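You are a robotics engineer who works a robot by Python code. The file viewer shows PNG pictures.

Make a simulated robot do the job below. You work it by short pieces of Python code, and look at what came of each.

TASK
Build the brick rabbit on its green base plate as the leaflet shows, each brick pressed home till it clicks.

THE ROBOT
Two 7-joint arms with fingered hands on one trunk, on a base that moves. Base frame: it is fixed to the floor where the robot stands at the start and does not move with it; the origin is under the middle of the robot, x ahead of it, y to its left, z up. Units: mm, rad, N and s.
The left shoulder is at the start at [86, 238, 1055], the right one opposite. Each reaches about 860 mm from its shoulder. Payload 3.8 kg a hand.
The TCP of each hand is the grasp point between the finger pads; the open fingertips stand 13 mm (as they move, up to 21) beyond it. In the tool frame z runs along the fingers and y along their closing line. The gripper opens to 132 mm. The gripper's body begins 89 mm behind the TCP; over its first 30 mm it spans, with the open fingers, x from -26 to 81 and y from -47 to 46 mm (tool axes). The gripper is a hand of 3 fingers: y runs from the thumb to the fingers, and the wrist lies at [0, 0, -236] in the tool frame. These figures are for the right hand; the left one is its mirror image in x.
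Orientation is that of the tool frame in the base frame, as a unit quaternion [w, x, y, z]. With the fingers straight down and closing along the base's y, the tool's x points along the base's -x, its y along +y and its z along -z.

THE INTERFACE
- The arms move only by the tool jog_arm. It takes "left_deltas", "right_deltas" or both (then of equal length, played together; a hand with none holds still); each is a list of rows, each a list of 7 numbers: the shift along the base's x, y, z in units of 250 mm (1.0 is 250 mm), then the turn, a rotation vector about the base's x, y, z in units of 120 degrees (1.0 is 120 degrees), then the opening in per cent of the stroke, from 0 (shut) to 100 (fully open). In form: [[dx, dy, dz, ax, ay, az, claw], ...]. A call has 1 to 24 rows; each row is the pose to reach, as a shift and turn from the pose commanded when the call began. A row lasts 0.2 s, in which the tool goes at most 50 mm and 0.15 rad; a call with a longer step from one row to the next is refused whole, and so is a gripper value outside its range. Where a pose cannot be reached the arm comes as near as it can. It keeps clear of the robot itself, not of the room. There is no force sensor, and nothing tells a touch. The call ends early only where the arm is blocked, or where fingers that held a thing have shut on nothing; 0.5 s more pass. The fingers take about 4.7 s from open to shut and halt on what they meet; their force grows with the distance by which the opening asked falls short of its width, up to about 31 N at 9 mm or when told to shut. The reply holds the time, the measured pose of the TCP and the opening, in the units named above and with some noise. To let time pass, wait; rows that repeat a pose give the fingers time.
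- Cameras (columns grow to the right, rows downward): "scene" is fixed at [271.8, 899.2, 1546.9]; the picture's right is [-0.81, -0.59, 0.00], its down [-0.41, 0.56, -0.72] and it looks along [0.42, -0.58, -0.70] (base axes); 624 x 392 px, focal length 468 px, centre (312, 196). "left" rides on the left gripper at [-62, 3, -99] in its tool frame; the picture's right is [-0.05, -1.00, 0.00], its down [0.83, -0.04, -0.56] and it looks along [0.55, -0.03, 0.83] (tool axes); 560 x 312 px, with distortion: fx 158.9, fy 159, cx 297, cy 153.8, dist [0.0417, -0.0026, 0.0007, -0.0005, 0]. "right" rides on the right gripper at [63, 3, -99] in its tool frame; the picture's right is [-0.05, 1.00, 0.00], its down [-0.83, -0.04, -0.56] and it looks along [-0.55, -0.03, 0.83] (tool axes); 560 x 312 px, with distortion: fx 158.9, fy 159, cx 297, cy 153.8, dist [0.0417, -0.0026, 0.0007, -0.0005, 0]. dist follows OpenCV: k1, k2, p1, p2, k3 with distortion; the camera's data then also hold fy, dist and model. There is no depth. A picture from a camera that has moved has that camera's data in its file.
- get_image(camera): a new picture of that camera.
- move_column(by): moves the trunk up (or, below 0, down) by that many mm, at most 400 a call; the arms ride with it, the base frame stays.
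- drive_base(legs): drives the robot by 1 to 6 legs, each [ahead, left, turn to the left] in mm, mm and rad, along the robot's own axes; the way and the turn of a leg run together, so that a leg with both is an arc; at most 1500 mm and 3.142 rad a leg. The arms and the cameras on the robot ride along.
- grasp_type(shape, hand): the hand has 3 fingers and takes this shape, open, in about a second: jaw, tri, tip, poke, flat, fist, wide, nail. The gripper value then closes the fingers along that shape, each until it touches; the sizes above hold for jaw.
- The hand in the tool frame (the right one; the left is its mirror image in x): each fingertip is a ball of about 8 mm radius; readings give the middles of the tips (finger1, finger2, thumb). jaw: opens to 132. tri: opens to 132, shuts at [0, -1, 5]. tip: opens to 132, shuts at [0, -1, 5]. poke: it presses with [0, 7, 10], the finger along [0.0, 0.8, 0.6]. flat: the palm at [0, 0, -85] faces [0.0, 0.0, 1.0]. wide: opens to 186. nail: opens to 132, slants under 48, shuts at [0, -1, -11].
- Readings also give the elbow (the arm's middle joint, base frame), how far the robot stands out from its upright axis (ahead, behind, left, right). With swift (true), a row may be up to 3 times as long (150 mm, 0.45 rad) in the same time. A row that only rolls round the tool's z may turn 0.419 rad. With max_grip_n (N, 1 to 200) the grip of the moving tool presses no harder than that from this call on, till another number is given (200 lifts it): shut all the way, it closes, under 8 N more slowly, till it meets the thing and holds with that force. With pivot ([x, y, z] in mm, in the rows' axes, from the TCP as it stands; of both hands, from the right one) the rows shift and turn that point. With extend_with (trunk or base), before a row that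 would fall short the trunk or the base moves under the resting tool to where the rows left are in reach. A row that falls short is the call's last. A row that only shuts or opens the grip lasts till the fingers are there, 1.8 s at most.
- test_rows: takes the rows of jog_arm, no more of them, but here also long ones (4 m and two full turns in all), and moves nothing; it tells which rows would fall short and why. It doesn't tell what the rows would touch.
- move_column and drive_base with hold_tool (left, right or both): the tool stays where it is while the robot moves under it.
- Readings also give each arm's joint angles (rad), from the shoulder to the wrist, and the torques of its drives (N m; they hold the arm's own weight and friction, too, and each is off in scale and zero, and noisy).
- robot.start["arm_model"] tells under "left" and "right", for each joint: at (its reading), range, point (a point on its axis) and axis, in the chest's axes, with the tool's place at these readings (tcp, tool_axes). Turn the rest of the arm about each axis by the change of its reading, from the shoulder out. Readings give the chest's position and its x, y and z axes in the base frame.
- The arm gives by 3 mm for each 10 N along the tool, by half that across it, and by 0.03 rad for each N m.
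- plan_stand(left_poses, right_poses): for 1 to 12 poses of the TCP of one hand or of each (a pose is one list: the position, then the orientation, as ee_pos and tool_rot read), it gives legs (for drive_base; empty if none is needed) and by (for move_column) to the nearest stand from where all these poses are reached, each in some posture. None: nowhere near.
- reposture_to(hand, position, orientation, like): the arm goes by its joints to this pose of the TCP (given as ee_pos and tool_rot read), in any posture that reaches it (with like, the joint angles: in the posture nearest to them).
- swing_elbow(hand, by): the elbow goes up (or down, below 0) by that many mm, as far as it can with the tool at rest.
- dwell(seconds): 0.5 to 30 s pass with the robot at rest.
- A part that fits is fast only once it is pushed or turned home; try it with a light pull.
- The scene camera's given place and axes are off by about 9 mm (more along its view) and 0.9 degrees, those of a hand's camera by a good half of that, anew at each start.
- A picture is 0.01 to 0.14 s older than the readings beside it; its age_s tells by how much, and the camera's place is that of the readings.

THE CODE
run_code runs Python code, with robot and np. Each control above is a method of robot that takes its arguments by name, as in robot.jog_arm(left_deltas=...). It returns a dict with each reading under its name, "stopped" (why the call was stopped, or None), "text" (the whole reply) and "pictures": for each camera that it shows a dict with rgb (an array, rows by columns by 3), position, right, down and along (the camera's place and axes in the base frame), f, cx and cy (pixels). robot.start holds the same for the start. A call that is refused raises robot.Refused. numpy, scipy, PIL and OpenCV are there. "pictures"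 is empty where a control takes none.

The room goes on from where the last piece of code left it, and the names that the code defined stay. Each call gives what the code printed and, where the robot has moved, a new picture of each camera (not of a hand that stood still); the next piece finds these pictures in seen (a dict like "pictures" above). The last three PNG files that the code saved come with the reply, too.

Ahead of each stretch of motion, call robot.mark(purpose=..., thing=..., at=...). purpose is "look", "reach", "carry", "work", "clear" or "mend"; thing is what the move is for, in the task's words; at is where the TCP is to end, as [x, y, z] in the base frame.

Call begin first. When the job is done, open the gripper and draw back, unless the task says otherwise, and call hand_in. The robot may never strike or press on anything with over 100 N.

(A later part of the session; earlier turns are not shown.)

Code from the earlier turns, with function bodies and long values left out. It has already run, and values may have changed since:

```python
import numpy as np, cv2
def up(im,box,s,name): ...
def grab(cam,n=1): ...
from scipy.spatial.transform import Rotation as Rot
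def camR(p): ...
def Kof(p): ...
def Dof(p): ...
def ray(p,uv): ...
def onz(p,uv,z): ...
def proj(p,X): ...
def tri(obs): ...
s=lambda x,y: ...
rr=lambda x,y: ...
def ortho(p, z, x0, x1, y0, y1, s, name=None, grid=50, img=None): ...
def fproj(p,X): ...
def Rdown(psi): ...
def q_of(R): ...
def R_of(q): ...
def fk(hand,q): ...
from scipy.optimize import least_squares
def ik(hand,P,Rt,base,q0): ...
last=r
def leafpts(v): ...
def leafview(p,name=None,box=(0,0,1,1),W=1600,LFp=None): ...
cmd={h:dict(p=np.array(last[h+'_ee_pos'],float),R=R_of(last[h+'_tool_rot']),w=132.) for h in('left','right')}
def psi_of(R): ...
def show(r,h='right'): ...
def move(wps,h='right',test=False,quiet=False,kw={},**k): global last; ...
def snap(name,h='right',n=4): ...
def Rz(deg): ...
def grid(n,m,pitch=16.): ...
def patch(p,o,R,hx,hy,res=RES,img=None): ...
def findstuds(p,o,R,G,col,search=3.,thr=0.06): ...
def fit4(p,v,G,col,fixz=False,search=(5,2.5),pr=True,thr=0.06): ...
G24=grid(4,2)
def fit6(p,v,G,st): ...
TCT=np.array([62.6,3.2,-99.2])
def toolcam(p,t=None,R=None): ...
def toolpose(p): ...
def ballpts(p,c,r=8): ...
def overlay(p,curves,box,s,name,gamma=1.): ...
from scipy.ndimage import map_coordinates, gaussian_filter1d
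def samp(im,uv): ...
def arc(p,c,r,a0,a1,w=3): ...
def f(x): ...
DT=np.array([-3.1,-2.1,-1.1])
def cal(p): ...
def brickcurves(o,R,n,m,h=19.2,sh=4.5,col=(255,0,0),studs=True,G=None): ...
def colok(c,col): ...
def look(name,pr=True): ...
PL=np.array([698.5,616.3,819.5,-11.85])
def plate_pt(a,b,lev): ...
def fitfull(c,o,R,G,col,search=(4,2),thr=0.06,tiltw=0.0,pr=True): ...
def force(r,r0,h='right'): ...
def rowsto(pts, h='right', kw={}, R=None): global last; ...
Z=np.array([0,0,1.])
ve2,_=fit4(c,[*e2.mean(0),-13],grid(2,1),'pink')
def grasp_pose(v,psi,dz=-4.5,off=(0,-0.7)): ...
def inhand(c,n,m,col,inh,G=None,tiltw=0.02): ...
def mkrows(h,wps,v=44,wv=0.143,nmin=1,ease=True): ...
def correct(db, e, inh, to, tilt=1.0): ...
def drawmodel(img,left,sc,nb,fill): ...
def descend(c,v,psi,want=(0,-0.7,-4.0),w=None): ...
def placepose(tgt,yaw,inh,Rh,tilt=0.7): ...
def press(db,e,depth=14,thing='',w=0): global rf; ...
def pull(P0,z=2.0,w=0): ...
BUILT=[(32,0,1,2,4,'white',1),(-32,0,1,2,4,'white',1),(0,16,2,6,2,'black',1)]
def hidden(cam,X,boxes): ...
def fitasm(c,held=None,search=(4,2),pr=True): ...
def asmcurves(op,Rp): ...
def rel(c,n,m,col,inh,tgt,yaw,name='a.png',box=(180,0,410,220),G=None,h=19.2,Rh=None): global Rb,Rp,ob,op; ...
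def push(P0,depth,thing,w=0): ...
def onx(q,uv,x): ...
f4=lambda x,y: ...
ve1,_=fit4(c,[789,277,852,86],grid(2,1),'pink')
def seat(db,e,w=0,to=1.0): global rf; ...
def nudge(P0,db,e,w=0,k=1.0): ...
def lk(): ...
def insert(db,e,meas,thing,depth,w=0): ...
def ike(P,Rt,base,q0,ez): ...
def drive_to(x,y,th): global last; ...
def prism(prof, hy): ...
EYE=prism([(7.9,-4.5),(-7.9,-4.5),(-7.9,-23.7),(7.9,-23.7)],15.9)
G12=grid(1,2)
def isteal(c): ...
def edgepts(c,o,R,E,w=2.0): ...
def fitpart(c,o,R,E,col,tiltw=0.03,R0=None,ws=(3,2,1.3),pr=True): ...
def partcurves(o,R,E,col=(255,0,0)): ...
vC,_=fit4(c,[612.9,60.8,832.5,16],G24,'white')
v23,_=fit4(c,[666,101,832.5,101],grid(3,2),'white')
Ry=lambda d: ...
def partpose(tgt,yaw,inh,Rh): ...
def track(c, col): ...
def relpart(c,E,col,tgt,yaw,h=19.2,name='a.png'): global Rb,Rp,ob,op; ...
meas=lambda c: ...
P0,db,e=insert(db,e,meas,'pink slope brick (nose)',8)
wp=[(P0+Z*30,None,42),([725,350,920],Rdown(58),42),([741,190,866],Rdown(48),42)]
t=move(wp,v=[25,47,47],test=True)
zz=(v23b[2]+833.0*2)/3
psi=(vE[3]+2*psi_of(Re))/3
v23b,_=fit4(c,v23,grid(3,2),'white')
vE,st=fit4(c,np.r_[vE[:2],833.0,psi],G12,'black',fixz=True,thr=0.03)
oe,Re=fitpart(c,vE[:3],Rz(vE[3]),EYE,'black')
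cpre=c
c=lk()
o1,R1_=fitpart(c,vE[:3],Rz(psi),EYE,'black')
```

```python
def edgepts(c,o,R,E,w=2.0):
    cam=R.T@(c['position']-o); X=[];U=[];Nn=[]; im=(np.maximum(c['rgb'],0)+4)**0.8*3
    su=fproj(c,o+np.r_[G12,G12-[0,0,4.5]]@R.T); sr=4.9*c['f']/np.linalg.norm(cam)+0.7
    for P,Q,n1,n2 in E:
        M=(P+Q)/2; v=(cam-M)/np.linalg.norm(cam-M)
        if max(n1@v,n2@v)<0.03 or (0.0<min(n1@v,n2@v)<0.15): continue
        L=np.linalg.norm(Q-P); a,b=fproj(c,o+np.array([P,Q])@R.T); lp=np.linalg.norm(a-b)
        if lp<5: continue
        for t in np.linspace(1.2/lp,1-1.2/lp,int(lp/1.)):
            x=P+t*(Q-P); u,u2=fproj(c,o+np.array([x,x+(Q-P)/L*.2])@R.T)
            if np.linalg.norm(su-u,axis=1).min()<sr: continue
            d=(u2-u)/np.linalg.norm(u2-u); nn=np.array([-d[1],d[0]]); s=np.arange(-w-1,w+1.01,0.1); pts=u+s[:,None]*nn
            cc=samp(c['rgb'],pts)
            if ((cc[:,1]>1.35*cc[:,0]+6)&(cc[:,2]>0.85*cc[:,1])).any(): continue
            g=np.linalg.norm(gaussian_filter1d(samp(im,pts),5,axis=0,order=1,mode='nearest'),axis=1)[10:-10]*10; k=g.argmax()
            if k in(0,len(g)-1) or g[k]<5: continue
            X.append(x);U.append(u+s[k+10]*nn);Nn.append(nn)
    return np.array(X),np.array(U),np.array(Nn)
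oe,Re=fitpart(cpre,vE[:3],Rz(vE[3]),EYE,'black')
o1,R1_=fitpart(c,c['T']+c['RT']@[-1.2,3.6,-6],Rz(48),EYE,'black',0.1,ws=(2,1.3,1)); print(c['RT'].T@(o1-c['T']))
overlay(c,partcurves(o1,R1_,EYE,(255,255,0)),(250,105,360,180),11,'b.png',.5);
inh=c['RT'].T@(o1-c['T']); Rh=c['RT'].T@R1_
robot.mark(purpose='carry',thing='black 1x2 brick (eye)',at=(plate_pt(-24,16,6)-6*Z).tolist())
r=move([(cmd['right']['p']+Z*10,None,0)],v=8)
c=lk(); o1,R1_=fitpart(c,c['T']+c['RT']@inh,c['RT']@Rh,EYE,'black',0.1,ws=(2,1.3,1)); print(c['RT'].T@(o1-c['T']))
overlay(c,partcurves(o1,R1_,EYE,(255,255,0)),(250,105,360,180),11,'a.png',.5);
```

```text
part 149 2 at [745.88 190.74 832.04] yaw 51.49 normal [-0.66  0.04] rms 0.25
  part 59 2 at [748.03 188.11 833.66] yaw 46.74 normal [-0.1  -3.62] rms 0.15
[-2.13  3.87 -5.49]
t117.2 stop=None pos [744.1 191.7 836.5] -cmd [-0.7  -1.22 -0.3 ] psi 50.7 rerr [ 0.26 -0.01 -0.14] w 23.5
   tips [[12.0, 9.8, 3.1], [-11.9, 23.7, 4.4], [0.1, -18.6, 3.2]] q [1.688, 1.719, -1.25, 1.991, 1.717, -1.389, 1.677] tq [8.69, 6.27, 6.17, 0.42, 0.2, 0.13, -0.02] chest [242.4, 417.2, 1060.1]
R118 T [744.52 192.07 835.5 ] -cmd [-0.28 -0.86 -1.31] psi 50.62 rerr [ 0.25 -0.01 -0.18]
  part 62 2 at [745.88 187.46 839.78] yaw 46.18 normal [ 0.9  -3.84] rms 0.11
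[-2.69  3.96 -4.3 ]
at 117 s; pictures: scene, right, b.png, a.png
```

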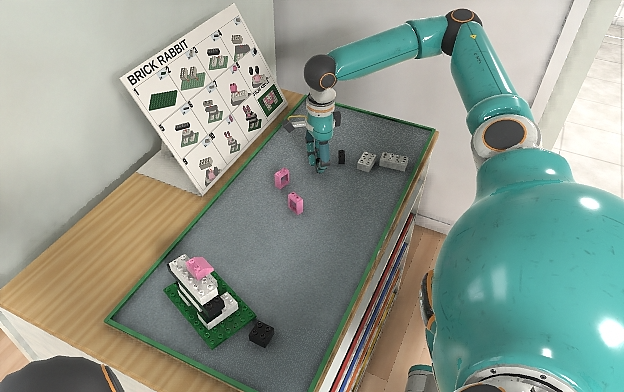

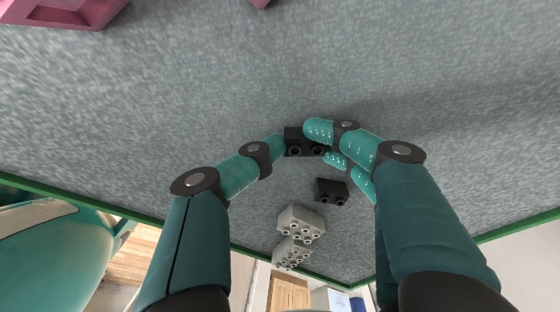

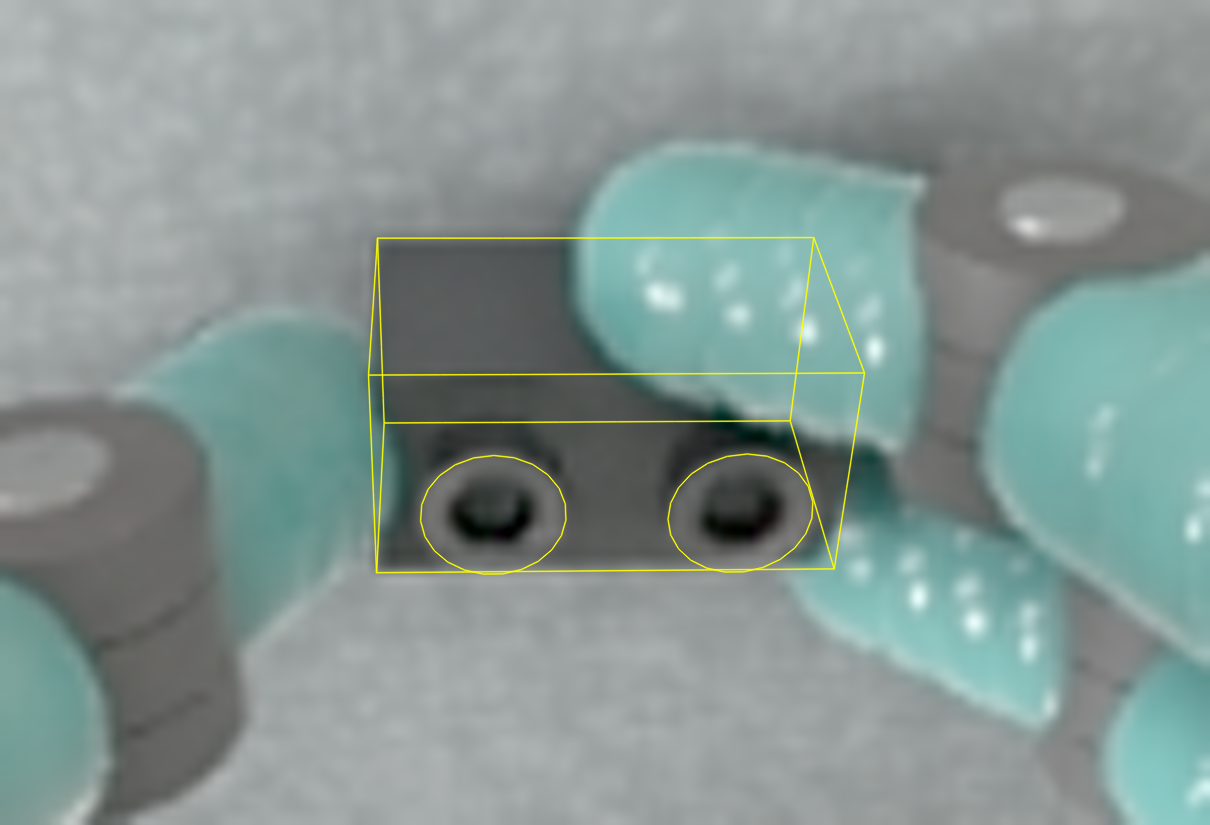

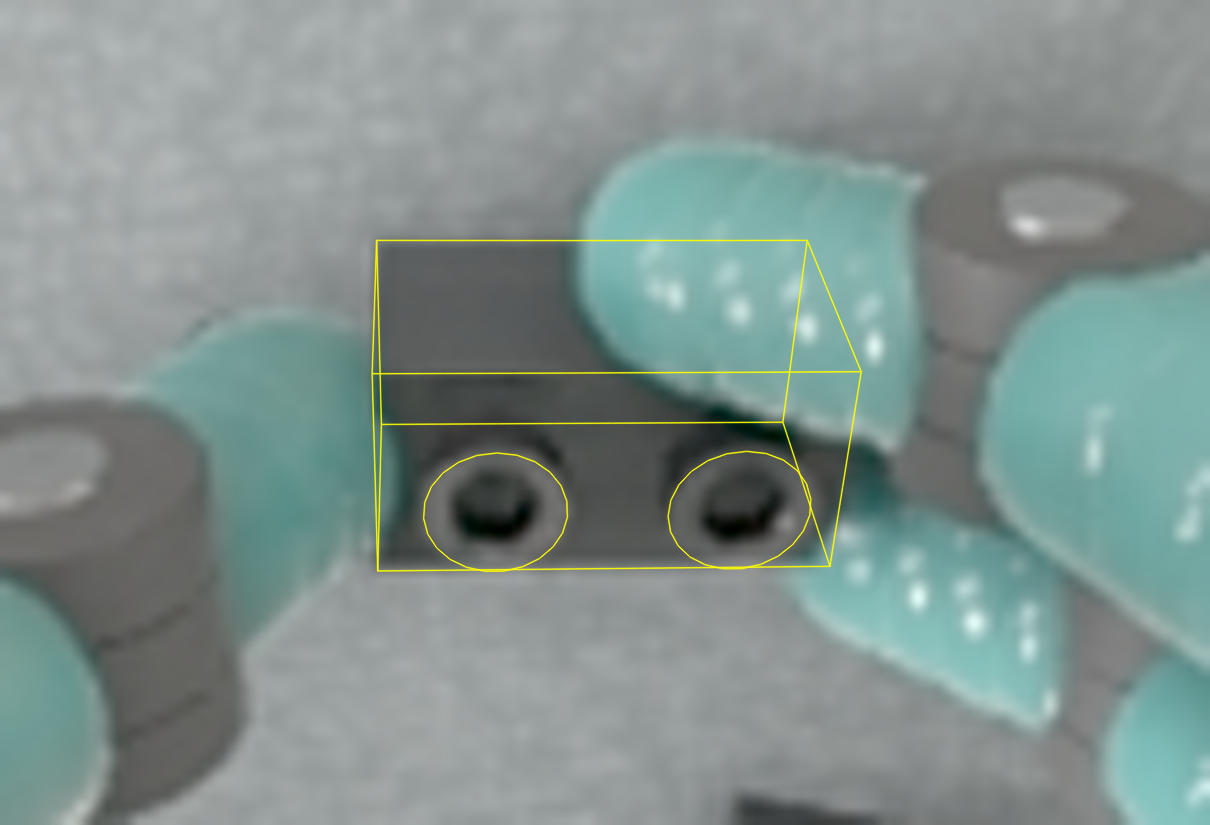

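```python
Rh=Rot.from_matrix([Rh,c['RT'].T@R1_]).mean().as_matrix()
camt=TCT+DT; p_=c['RT'].T@(o1-c['T']); inh=camt+(p_-camt)*(-6.0-camt[2])/(p_[2]-camt[2]); print(inh)
T,Rt=partpose((-24,16,6),180,inh,Rh); print(T); side=Rz(PL[3])@[-4,0,0]
BIAS=np.array([0.5,0.0,0])
from scipy.spatial.transform import Slerp
def between(Ra,Rb_,t): return Slerp([0,1],Rot.from_matrix([Ra,Rb_]))(t).as_matrix()
wp=[(cmd['right']['p']+[0,3,45],None,0),([705,420,945],between(cmd['right']['R'],Rt,.52),0),(T+side+[0,-6,40],Rt,0),(T+side-BIAS+Z*24,Rt,0),(T+side-BIAS+Z*9.5,Rt,0)]
t=move(wp,v=[25,47,47,16,14],test=True); assert 'every row' in t['text']
r=move(wp,v=[25,47,47,16,14])
meas=lambda c: relpart(c,EYE,'black',(-24,16,6),180)
c=lk(); db,e=meas(c)
```

```text
[-1.59  3.91 -6.  ]
[674.31 628.48 928.97]
20 every row is in reach
right fingertips at the last pose, as now bent (base frame): [[659.0, 640.0, 935.0], [685.0, 651.0, 935.0], [667.0, 611.0, 934.0]]
t121.6 stop=None pos [668.1 628.2 936.8] -cmd [-1.8  -1.1  -1.67] psi 172.5 rerr [-0.09 -0.27  0.3 ] w 22.9
   tips [[12.5, 11.4, 4.2], [-12.3, 23.0, 4.8], [0.1, -18.6, 3.2]] q [2.176, 0.503, -1.178, 1.37, 1.627, -1.712, 0.223] tq [15.67, 4.97, 6.34, 0.88, 0.13, 0.17, 0.09] chest [242.4, 417.2, 1060.1]
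R119 T [668.47 628.55 937.09] -cmd [-1.42 -0.75 -1.38] psi 172.39 rerr [ 0.07 -0.09  0.22]
  asm ggggggggggggggwwwwbbwwwwpp at [695.51 610.39 820.09] yaw 348.07 normal [0.06 0.04] rms 0.14
  in plate frame: top off [-5.29 -0.15  6.96] bottom off [-5.24 -0.09  6.96] rot [ 0.14 -0.12 -0.82]  in hand [-1.54  3.92 -4.94]
at 122 s; pictures: scene, right, a.png
```

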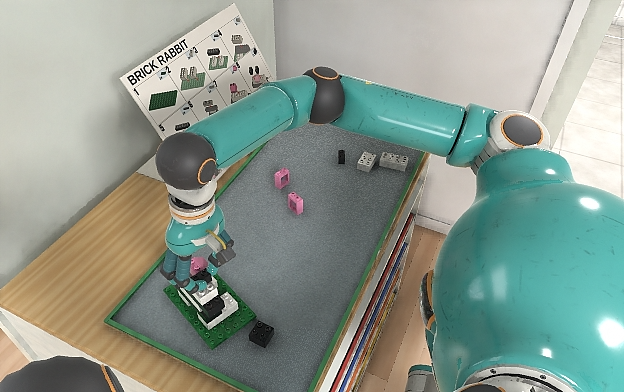

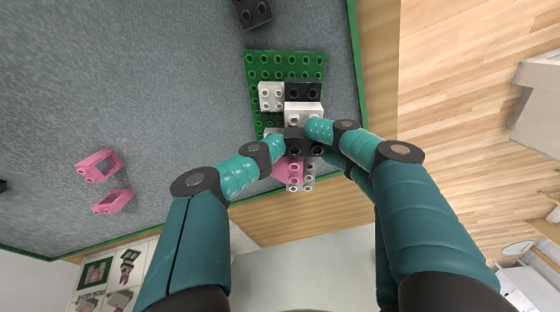

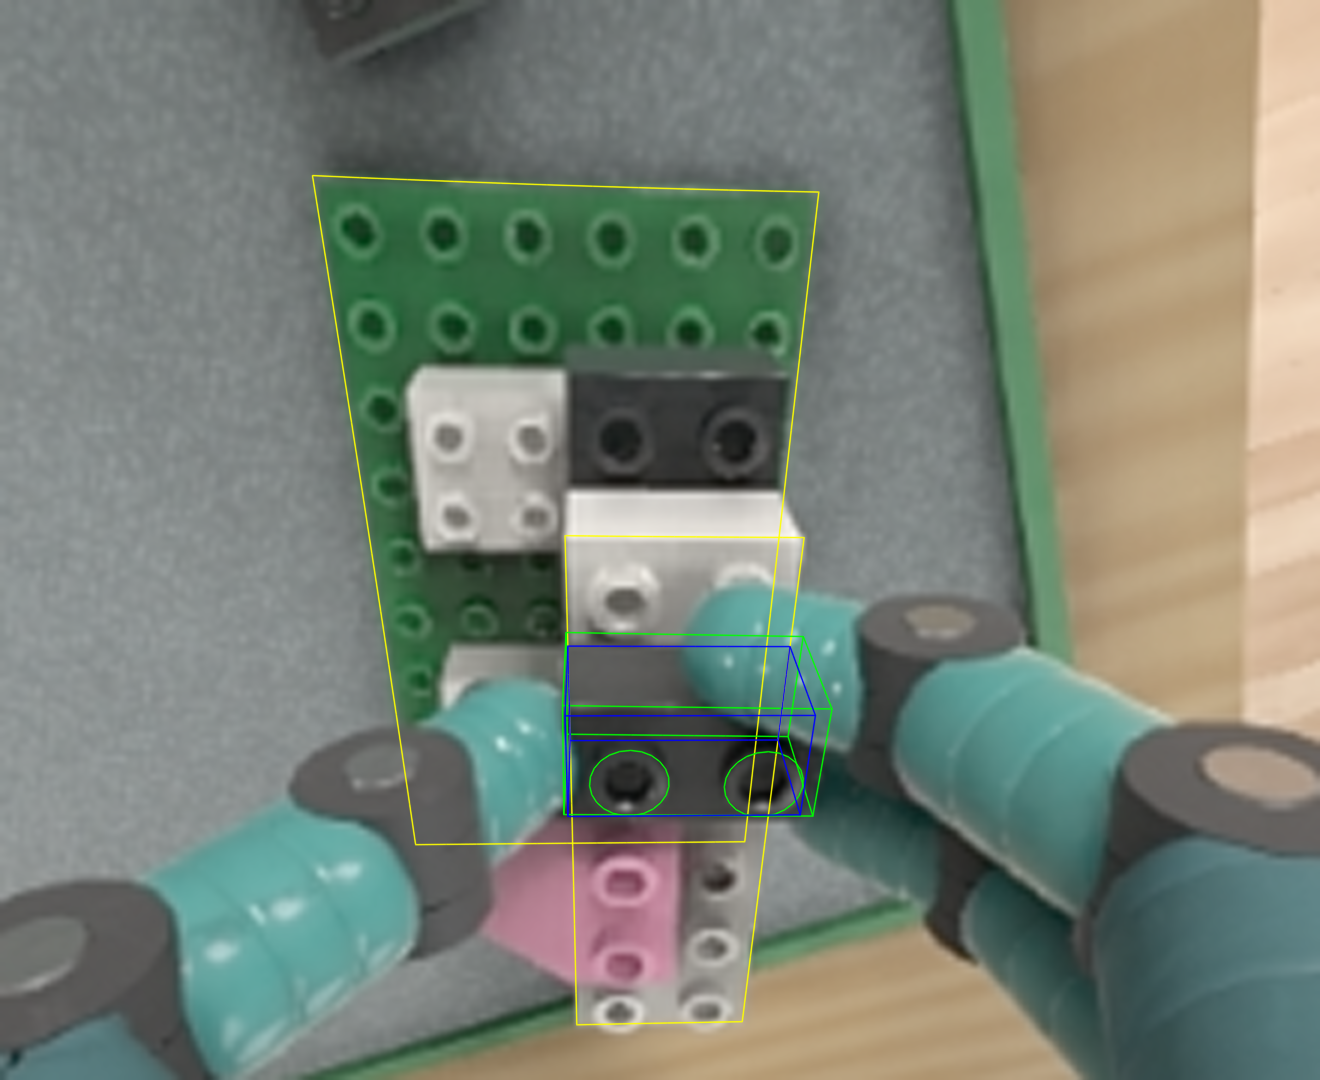

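```python
def track(c,col,E=None):
    ob,Rb=c['T']+c['RT']@inh,c['RT']@Rh; E=CURE
    for s_ in(2,1.3):
        st=findstuds(c,ob,Rb,G12,col,s_+1,0.03); X,U,Nn=edgepts(c,ob,Rb,E,s_)
        def f(x):
            o=ob+c['RT']@[0,x[0],0]+Rb@[0,0,x[1]]; R=Rb@Rz(x[2])
            return np.concatenate([np.tile(fproj(c,o+R@G12[k])[0]-uv,3 if col=='black' else 12) for k,uv,_ in st]+[[0.3*x[2]]]+([((fproj(c,o+X@R.T)-U)*Nn).sum(1)] if len(X) else []))
        x=least_squares(f,[0,0,0],loss='cauchy',f_scale=.4).x; ob=ob+c['RT']@[0,x[0],0]+Rb@[0,0,x[1]]; Rb=Rb@Rz(x[2])
    return ob,Rb
CURE=EYE
db,e=meas(c)
rf=last; P0=cmd['right']['p']-db*[.95,.95,1]
rowsto([((P0+Z*db[2]+cmd['right']['p'])/2,0),(P0+Z*6.8,0),(P0+Z*4,0),(P0+Z*1.5,0)],R=Rz(-0.6*e[2])@cmd['right']['R'])
db,e=meas(lk()); print('F',force(last,rf))
if np.linalg.norm(db[:2])<1.0 and db[2]<4.0:
    push(P0,8,'black 1x2 brick (eye)'); db,e=meas(lk())
```

```text
asm ggggggggggggggwwwwbbwwwwpp at [695.51 610.39 820.09] yaw 348.07 normal [0.06 0.04] rms 0.14
  in plate frame: top off [-5.28 -0.25  7.79] bottom off [-5.23 -0.19  7.79] rot [ 0.14 -0.12 -1.86]  in hand [-1.58  3.86 -5.76]
t122.8 stop=None pos [673.9 627.6 932.1] -cmd [-0.89 -0.85 -0.08] psi 173.4 rerr [ 0.13 -0.19  0.11] w 23.0
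   tips [[12.5, 11.4, 4.2], [-12.3, 23.0, 4.8], [0.1, -18.6, 3.2]] q [2.166, 0.504, -1.18, 1.36, 1.618, -1.705, 0.188] tq [15.27, 4.33, 4.85, 0.15, -0.2, 0.03, 0.1] chest [242.1, 417.2, 1060.1]
R120 T [673.23 627.23 932.91] -cmd [-1.56 -1.22  0.73] psi 173.33 rerr [ 0.18 -0.12  0.04]
  asm ggggggggggggggggwwwbbwwwwpp at [694.99 609.7  820.07] yaw 347.86 normal [0.08 0.16] rms 0.13
  in plate frame: top off [-0.1   0.04  3.78] bottom off [-0.05  0.19  3.78] rot [ 0.37 -0.12 -0.15]  in hand [-1.58  4.01 -5.86]
F [ 1.58 -0.25 -3.23]
t123.6 stop=None pos [674.7 627.5 928. ] -cmd [-0.09 -0.95  5.32] psi 173.3 rerr [ 0.12 -0.3  -0.  ] w 23.4
   tips [[12.5, 11.4, 4.2], [-12.3, 23.0, 4.8], [0.1, -18.6, 3.2]] q [2.155, 0.503, -1.183, 1.361, 1.607, -1.698, 0.19] tq [11.41, 2.69, 3.23, 0.85, 0.0, 0.41, 0.06] chest [241.2, 416.0, 1059.9]
F [  0.89   1.58 -10.4 ]
R121 T [674.29 628.96 927.84] -cmd [-0.49  0.52  5.16] psi 173.25 rerr [ 0.37 -0.16 -0.03]
  asm ggggggggggggggwwwwbbwwwwwpp at [695.51 611.67 820.39] yaw 347.86 normal [-0.04  0.02] rms 0.17
  in plate frame: top off [ 0.67  0.08 -0.2 ] bottom off [ 0.69  0.24 -0.2 ] rot [ 0.4  -0.04  1.59]  in hand [-1.64  3.92 -7.28]
at 124 s; pictures: scene, right, a.png
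```

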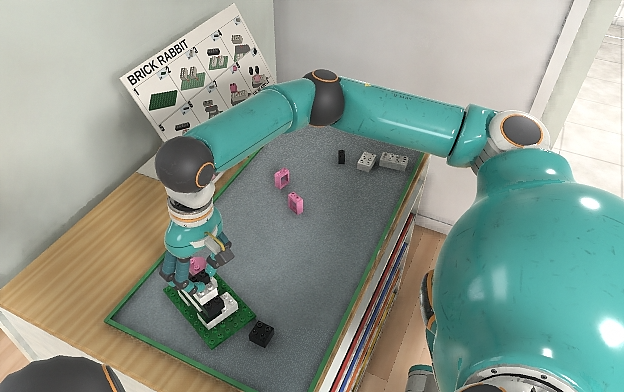

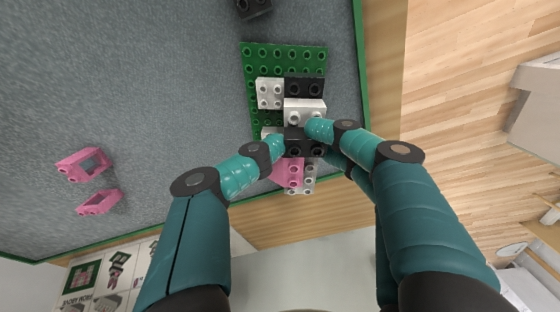

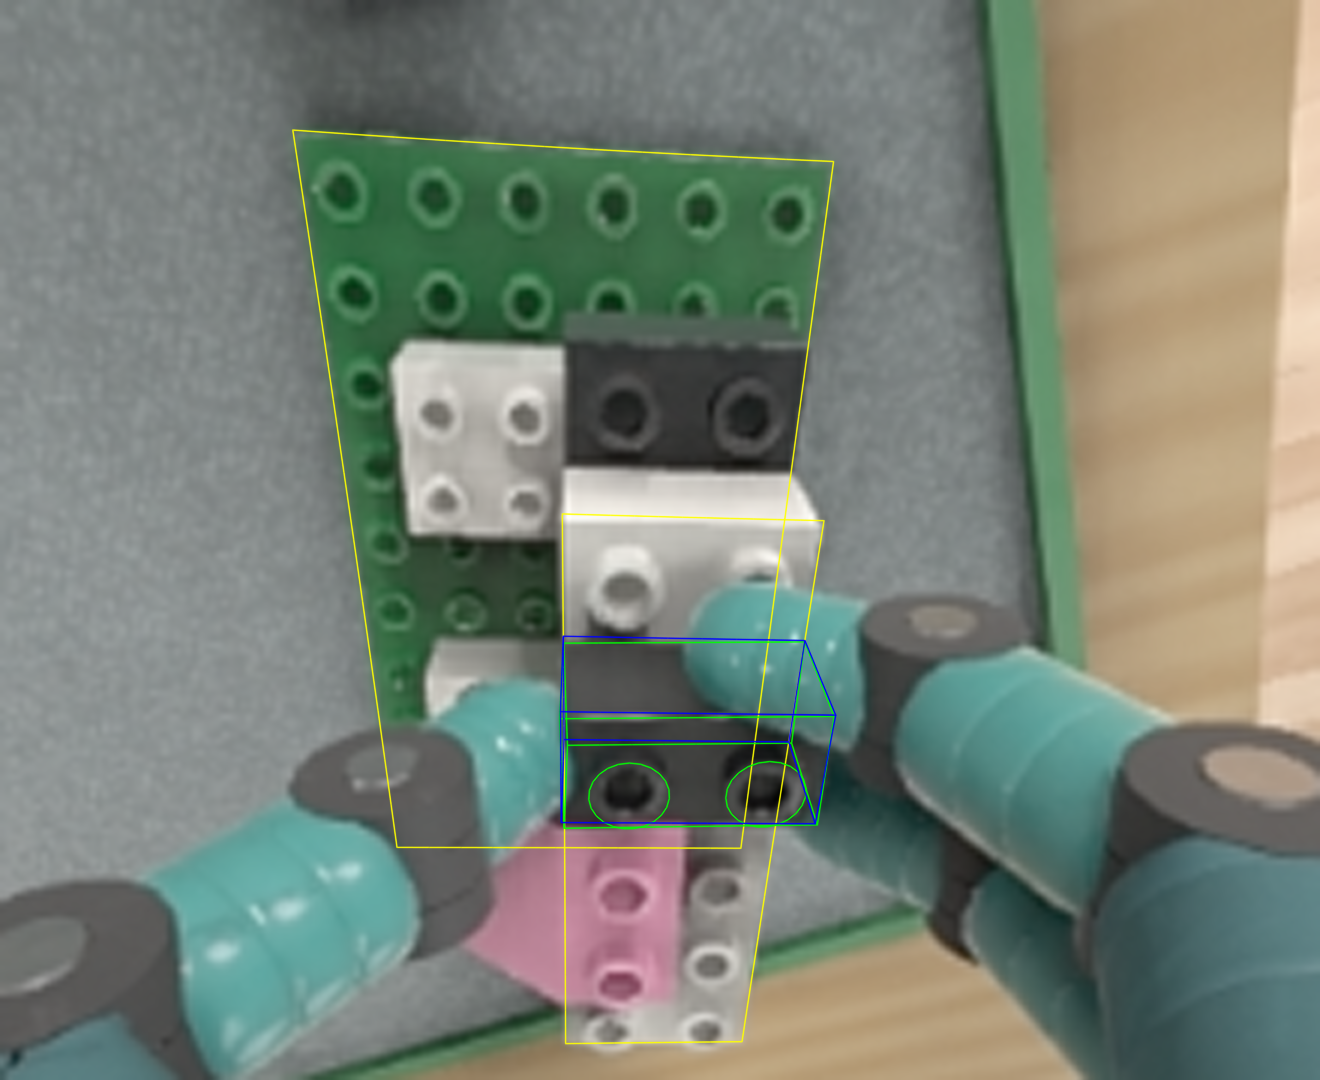

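```python
rowsto([(P0+Z*a,0) for a in(-11.5,-11.5,-6,-1,2.8)]); print('F',force(last,rf))
db,e=meas(lk())
```

```text
t124.9 stop=None pos [673.  625.7 934.1] -cmd [-1.79 -2.75  0.62] psi 173.4 rerr [ 0.02 -0.07  0.11] w 22.8
   tips [[11.8, 12.0, 3.8], [-12.3, 23.0, 4.8], [0.4, -19.4, 3.7]] q [2.162, 0.504, -1.175, 1.363, 1.614, -1.71, 0.192] tq [16.95, 4.76, 6.7, 0.95, 0.06, 0.17, 0.1] chest [241.2, 416.9, 1058.3]
F [0.11 0.01 1.56]
R122 T [673.33 627.63 933.69] -cmd [-1.45 -0.82  0.21] psi 173.35 rerr [0.05 0.   0.06]
  asm ggggggggggggggwwwwbbwwwwpp at [694.25 612.19 824.48] yaw 347.86 normal [ 0.41 -1.08] rms 0.17
  in plate frame: top off [ 0.05 -0.01  0.13] bottom off [ 0.3  -0.4   0.13] rot [-0.93 -0.61  0.78]  in hand [-1.6   3.52 -6.42]
at 125 s; pictures: scene, right, a.png
```

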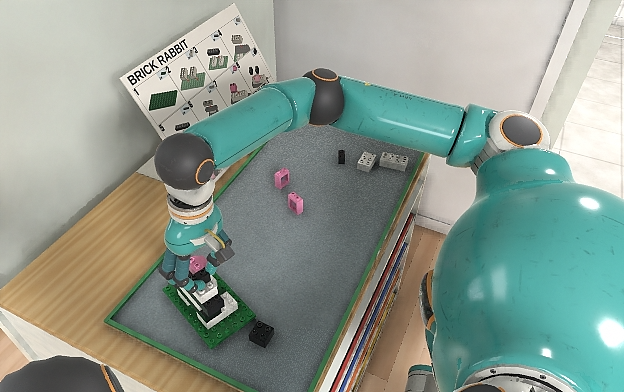

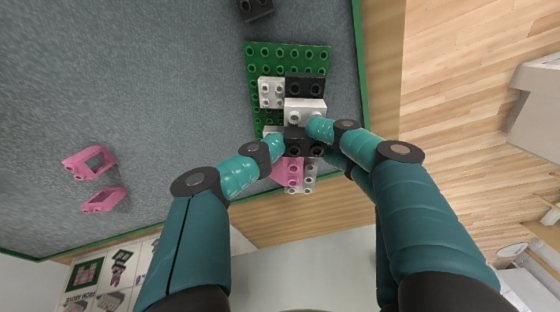

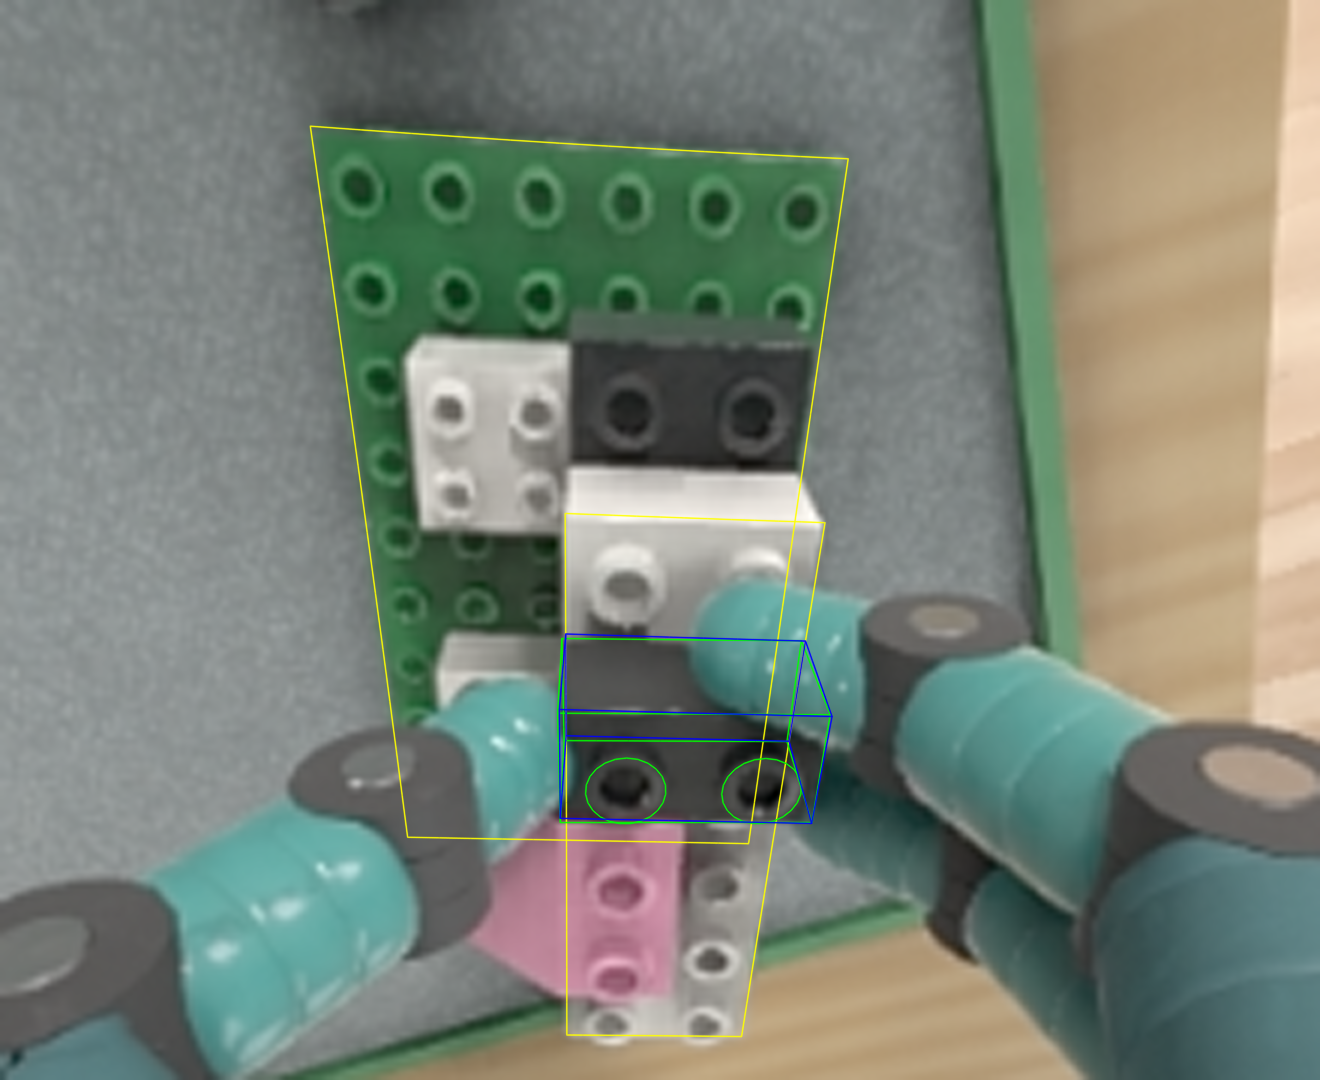

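```python
BUILT.append((-24,16,6,1,2,'black',1))
robot.mark(purpose='clear',thing='black 1x2 brick (eye)',at=(P0+Z*32).tolist())
r=rowsto([(P0+Z*-2,0),(P0+Z*-2,46)])
c=lk(); op,Rp=fitasm(c); overlay(c,asmcurves(op,Rp),(190,20,410,200),5,'a.png',.7);
print((c['T']+c['tips']@c['RT'].T-op)@Rp)
```

```text
t126.5 stop=None pos [672.9 627.1 928.3] -cmd [-1.89 -1.35 -0.38] psi 173.3 rerr [-0.1  -0.17 -0.  ] w 46.0
   tips [[11.5, 31.8, 5.0], [-12.2, 30.4, 4.8], [0.0, -32.1, 3.6]] q [2.154, 0.501, -1.178, 1.363, 1.606, -1.705, 0.192] tq [16.61, 3.82, 5.97, 0.63, 0.09, 0.21, 0.09] chest [241.2, 417.0, 1058.4]
R123 T [674.5  628.55 927.77] -cmd [-0.28  0.11 -0.91] psi 173.32 rerr [ 0.14 -0.16  0.03]
  asm ggggggggggggggwwwwwbbwwwwwwppbb at [697.09 613.85 820.52] yaw 347.69 normal [-0.16  0.15] rms 0.17
[[-39.26  40.08 103.44]
 [-15.57  41.   104.56]
 [-21.5  -22.37 102.18]]
at 126 s; pictures: scene, right, a.png
```

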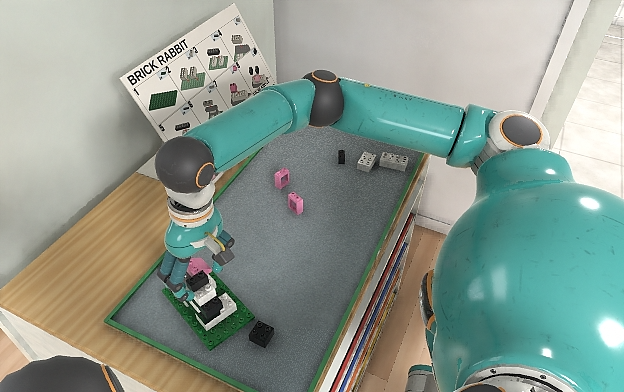

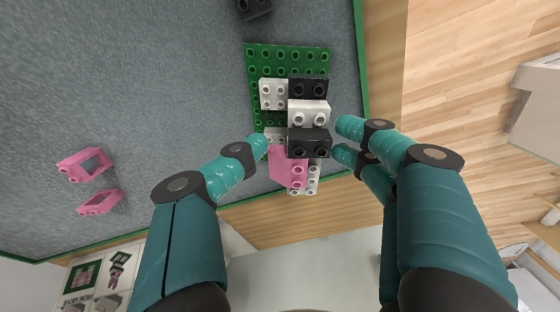

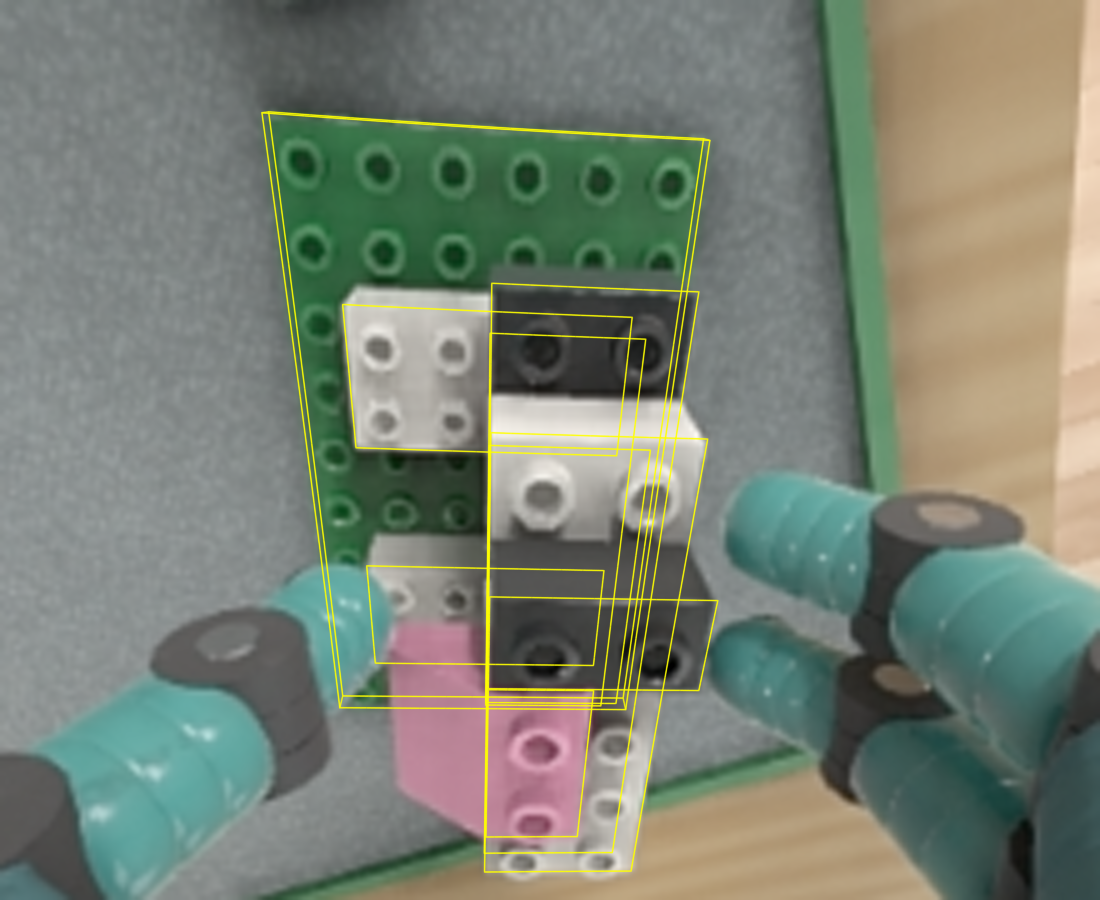

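```python
PL[:]=[696.3,613.3,820.2,-12.3]
pe=np.array([724.5,122.0,866]); Re_=Rdown(214.6)
wp=[(P0+Rp@[-1.5,3.5,8],None,46),(P0+Rp@[-1.5,3.5,34],None,46),([705,330,925],Rdown(200),43),(pe-Re_@[1.8,0,0]+[0,1,0],Re_,43)]
t=move(wp,v=[12,25,47,47],test=True); assert 'every row' in t['text']
robot.mark(purpose='reach',thing='second black 1x2 brick (eye)',at=[725,122,828])
r=move(wp,v=[12,25,47,47])
c=lk(); v23b,_=fit4(c,v23,grid(3,2),'white'); fit4(c,ve1,grid(2,1),'pink')
vE,st=fit4(c,[724.5,122,833,214.6],G12,'black',fixz=True,thr=0.03); oe,Re=fitpart(c,vE[:3],Rz(vE[3]),EYE,'black',3)
overlay(c,partcurves(oe,Re,EYE,(255,255,0)),(220,50,400,190),6,'a.png',.6);
```

```text
15 every row is in reach
right fingertips at the last pose, as now bent (base frame): [[697.0, 143.0, 860.0], [718.0, 155.0, 860.0], [744.0, 97.0, 862.0]]
t130.0 stop=None pos [724.  124.9 867. ] -cmd [-1.98  0.88  1.  ] psi 214.8 rerr [-0.11 -0.03  0.2 ] w 43.9
   tips [[12.0, 28.7, 5.0], [-11.5, 29.8, 5.5], [0.7, -31.5, 4.2]] q [1.452, 1.943, -1.021, 2.026, 1.817, -1.384, -1.363] tq [6.29, 7.68, 6.29, 0.04, 0.04, 0.04, 0.07] chest [241.2, 417.0, 1058.5]
R124 T [724.26 124.68 864.54] -cmd [-1.72  0.66 -1.46] psi 214.84 rerr [-0.15  0.08  0.24]
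white 6 pose [664.7  100.55 831.49 100.78] rms px 0.07
too few 1
black 2 pose [723.39 121.25 833.   214.77] rms px 0.00
  part 125 2 at [724.72 121.99 829.1 ] yaw 214.29 normal [0.06 0.05] rms 0.19
at 130 s; pictures: scene, right, a.png
```

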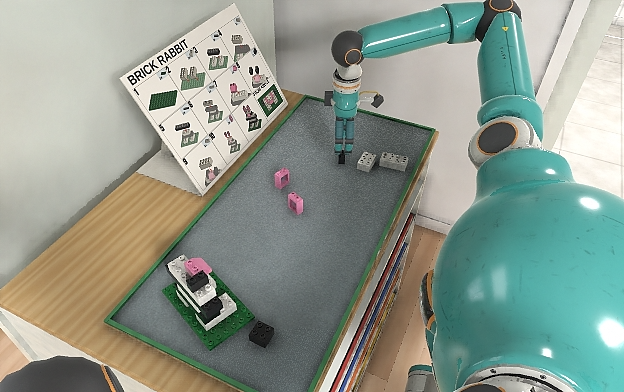

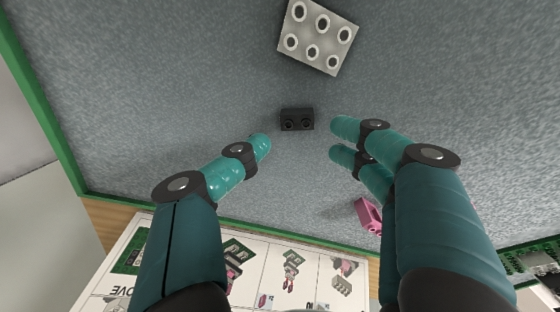

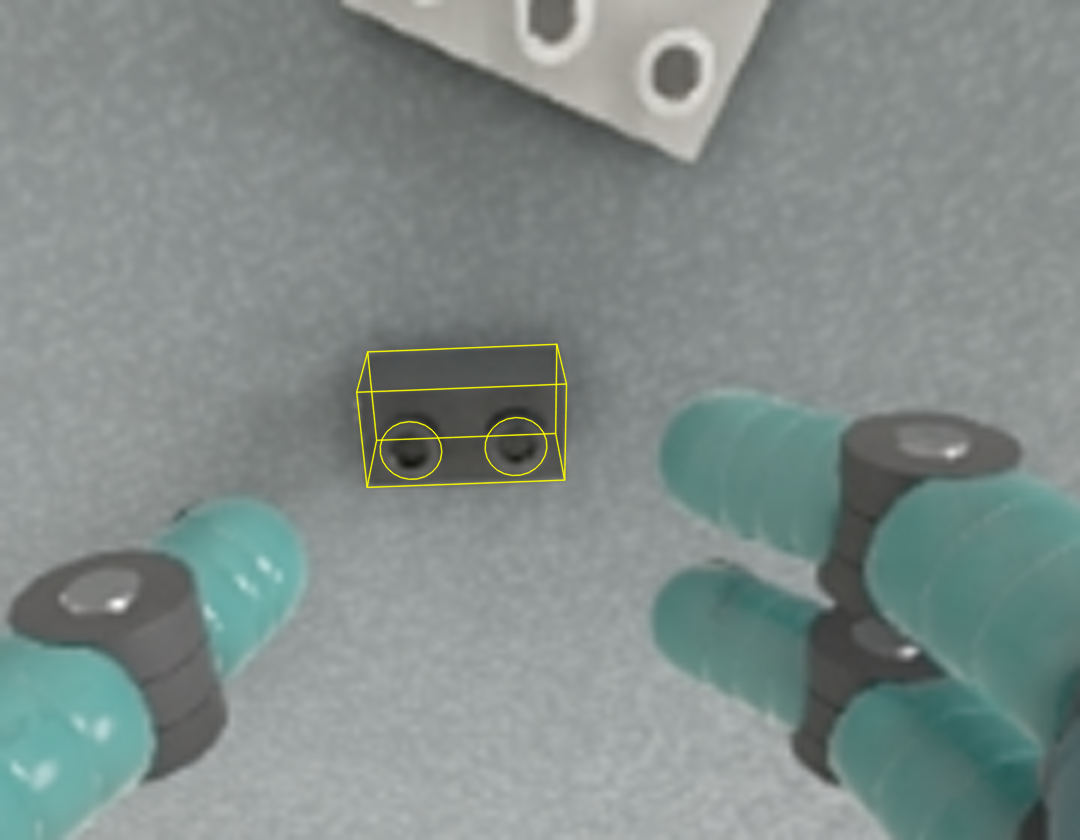

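```python
def alongray(c,o,z): return c['position']+(o-c['position'])*(z-c['position'][2])/(o[2]-c['position'][2])
oe=alongray(c,oe,v23b[2]); psi=214.4
r=descend(c,np.r_[oe,psi],psi,(1.9,1.0,-4.8))
c=lk(); v23b,_=fit4(c,v23,grid(3,2),'white')
oe,Re=fitpart(c,oe+v23b[:3]-[664.7,100.55,831.5],Rz(psi),EYE,'black',3); oe=alongray(c,oe,v23b[2]); pre=c['RT'].T@(oe-c['T']); print('pre',pre)
assert 0.7<pre[0]<3.3 and -7<pre[2]<-3
r=move([(None,None,0)])
c=lk(); o1,R1_=fitpart(c,c['T']+c['RT']@[pre[0],3.5,pre[2]-.9],Rz(psi+3),EYE,'black',0.1); print(c['RT'].T@(o1-c['T']))
overlay(c,partcurves(o1,R1_,EYE,(255,255,0)),(250,105,360,180),11,'a.png',.5);overlay(c,[],(250,105,360,180),11,'b.png',.5);
```

```text
t130.9 stop=None pos [726.3 120.5 826.9] -cmd [-1.39 -0.55 -1.26] psi 214.3 rerr [-0.08 -0.14  0.05] w 43.9
   tips [[12.0, 28.7, 5.0], [-11.5, 29.8, 5.5], [0.7, -31.5, 4.2]] q [1.386, 1.915, -1.065, 2.026, 1.758, -1.285, -1.349] tq [6.12, 9.31, 6.02, -0.65, 0.17, 0.06, 0.03] chest [241.2, 417.0, 1058.5]
R125 T [726.22 120.72 827.13] -cmd [-1.47 -0.33 -1.02] psi 214.24 rerr [-0.09  0.02 -0.04]
white 5 pose [664.7   99.71 832.83 100.69] rms px 0.27
  part 128 2 at [724.8  121.15 831.26] yaw 214.84 normal [1.24 0.02] rms 0.30
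pre [ 1.89  1.15 -5.69]
t132.6 stop=None pos [726.5 119.7 828.5] -cmd [-1.19 -1.35  0.34] psi 214.3 rerr [-0.08 -0.14  0.05] w 25.8
   tips [[11.6, 23.3, 4.4], [-11.6, 14.8, 2.6], [-0.1, -20.7, 3.2]] q [1.386, 1.915, -1.065, 2.026, 1.759, -1.286, -1.351] tq [5.76, 9.01, 5.72, 0.32, 0.16, 0.22, 0.07] chest [241.2, 417.0, 1058.5]
R126 T [726.61 121.26 827.74] -cmd [-1.08  0.21 -0.41] psi 214.33 rerr [-0.11 -0.01  0.05]
  part 98 2 at [723.41 122.4  832.33] yaw 222.98 normal [-1.83  1.16] rms 0.36
[ 2.01  2.74 -4.59]
at 133 s; pictures: scene, right, a.png, b.png
```

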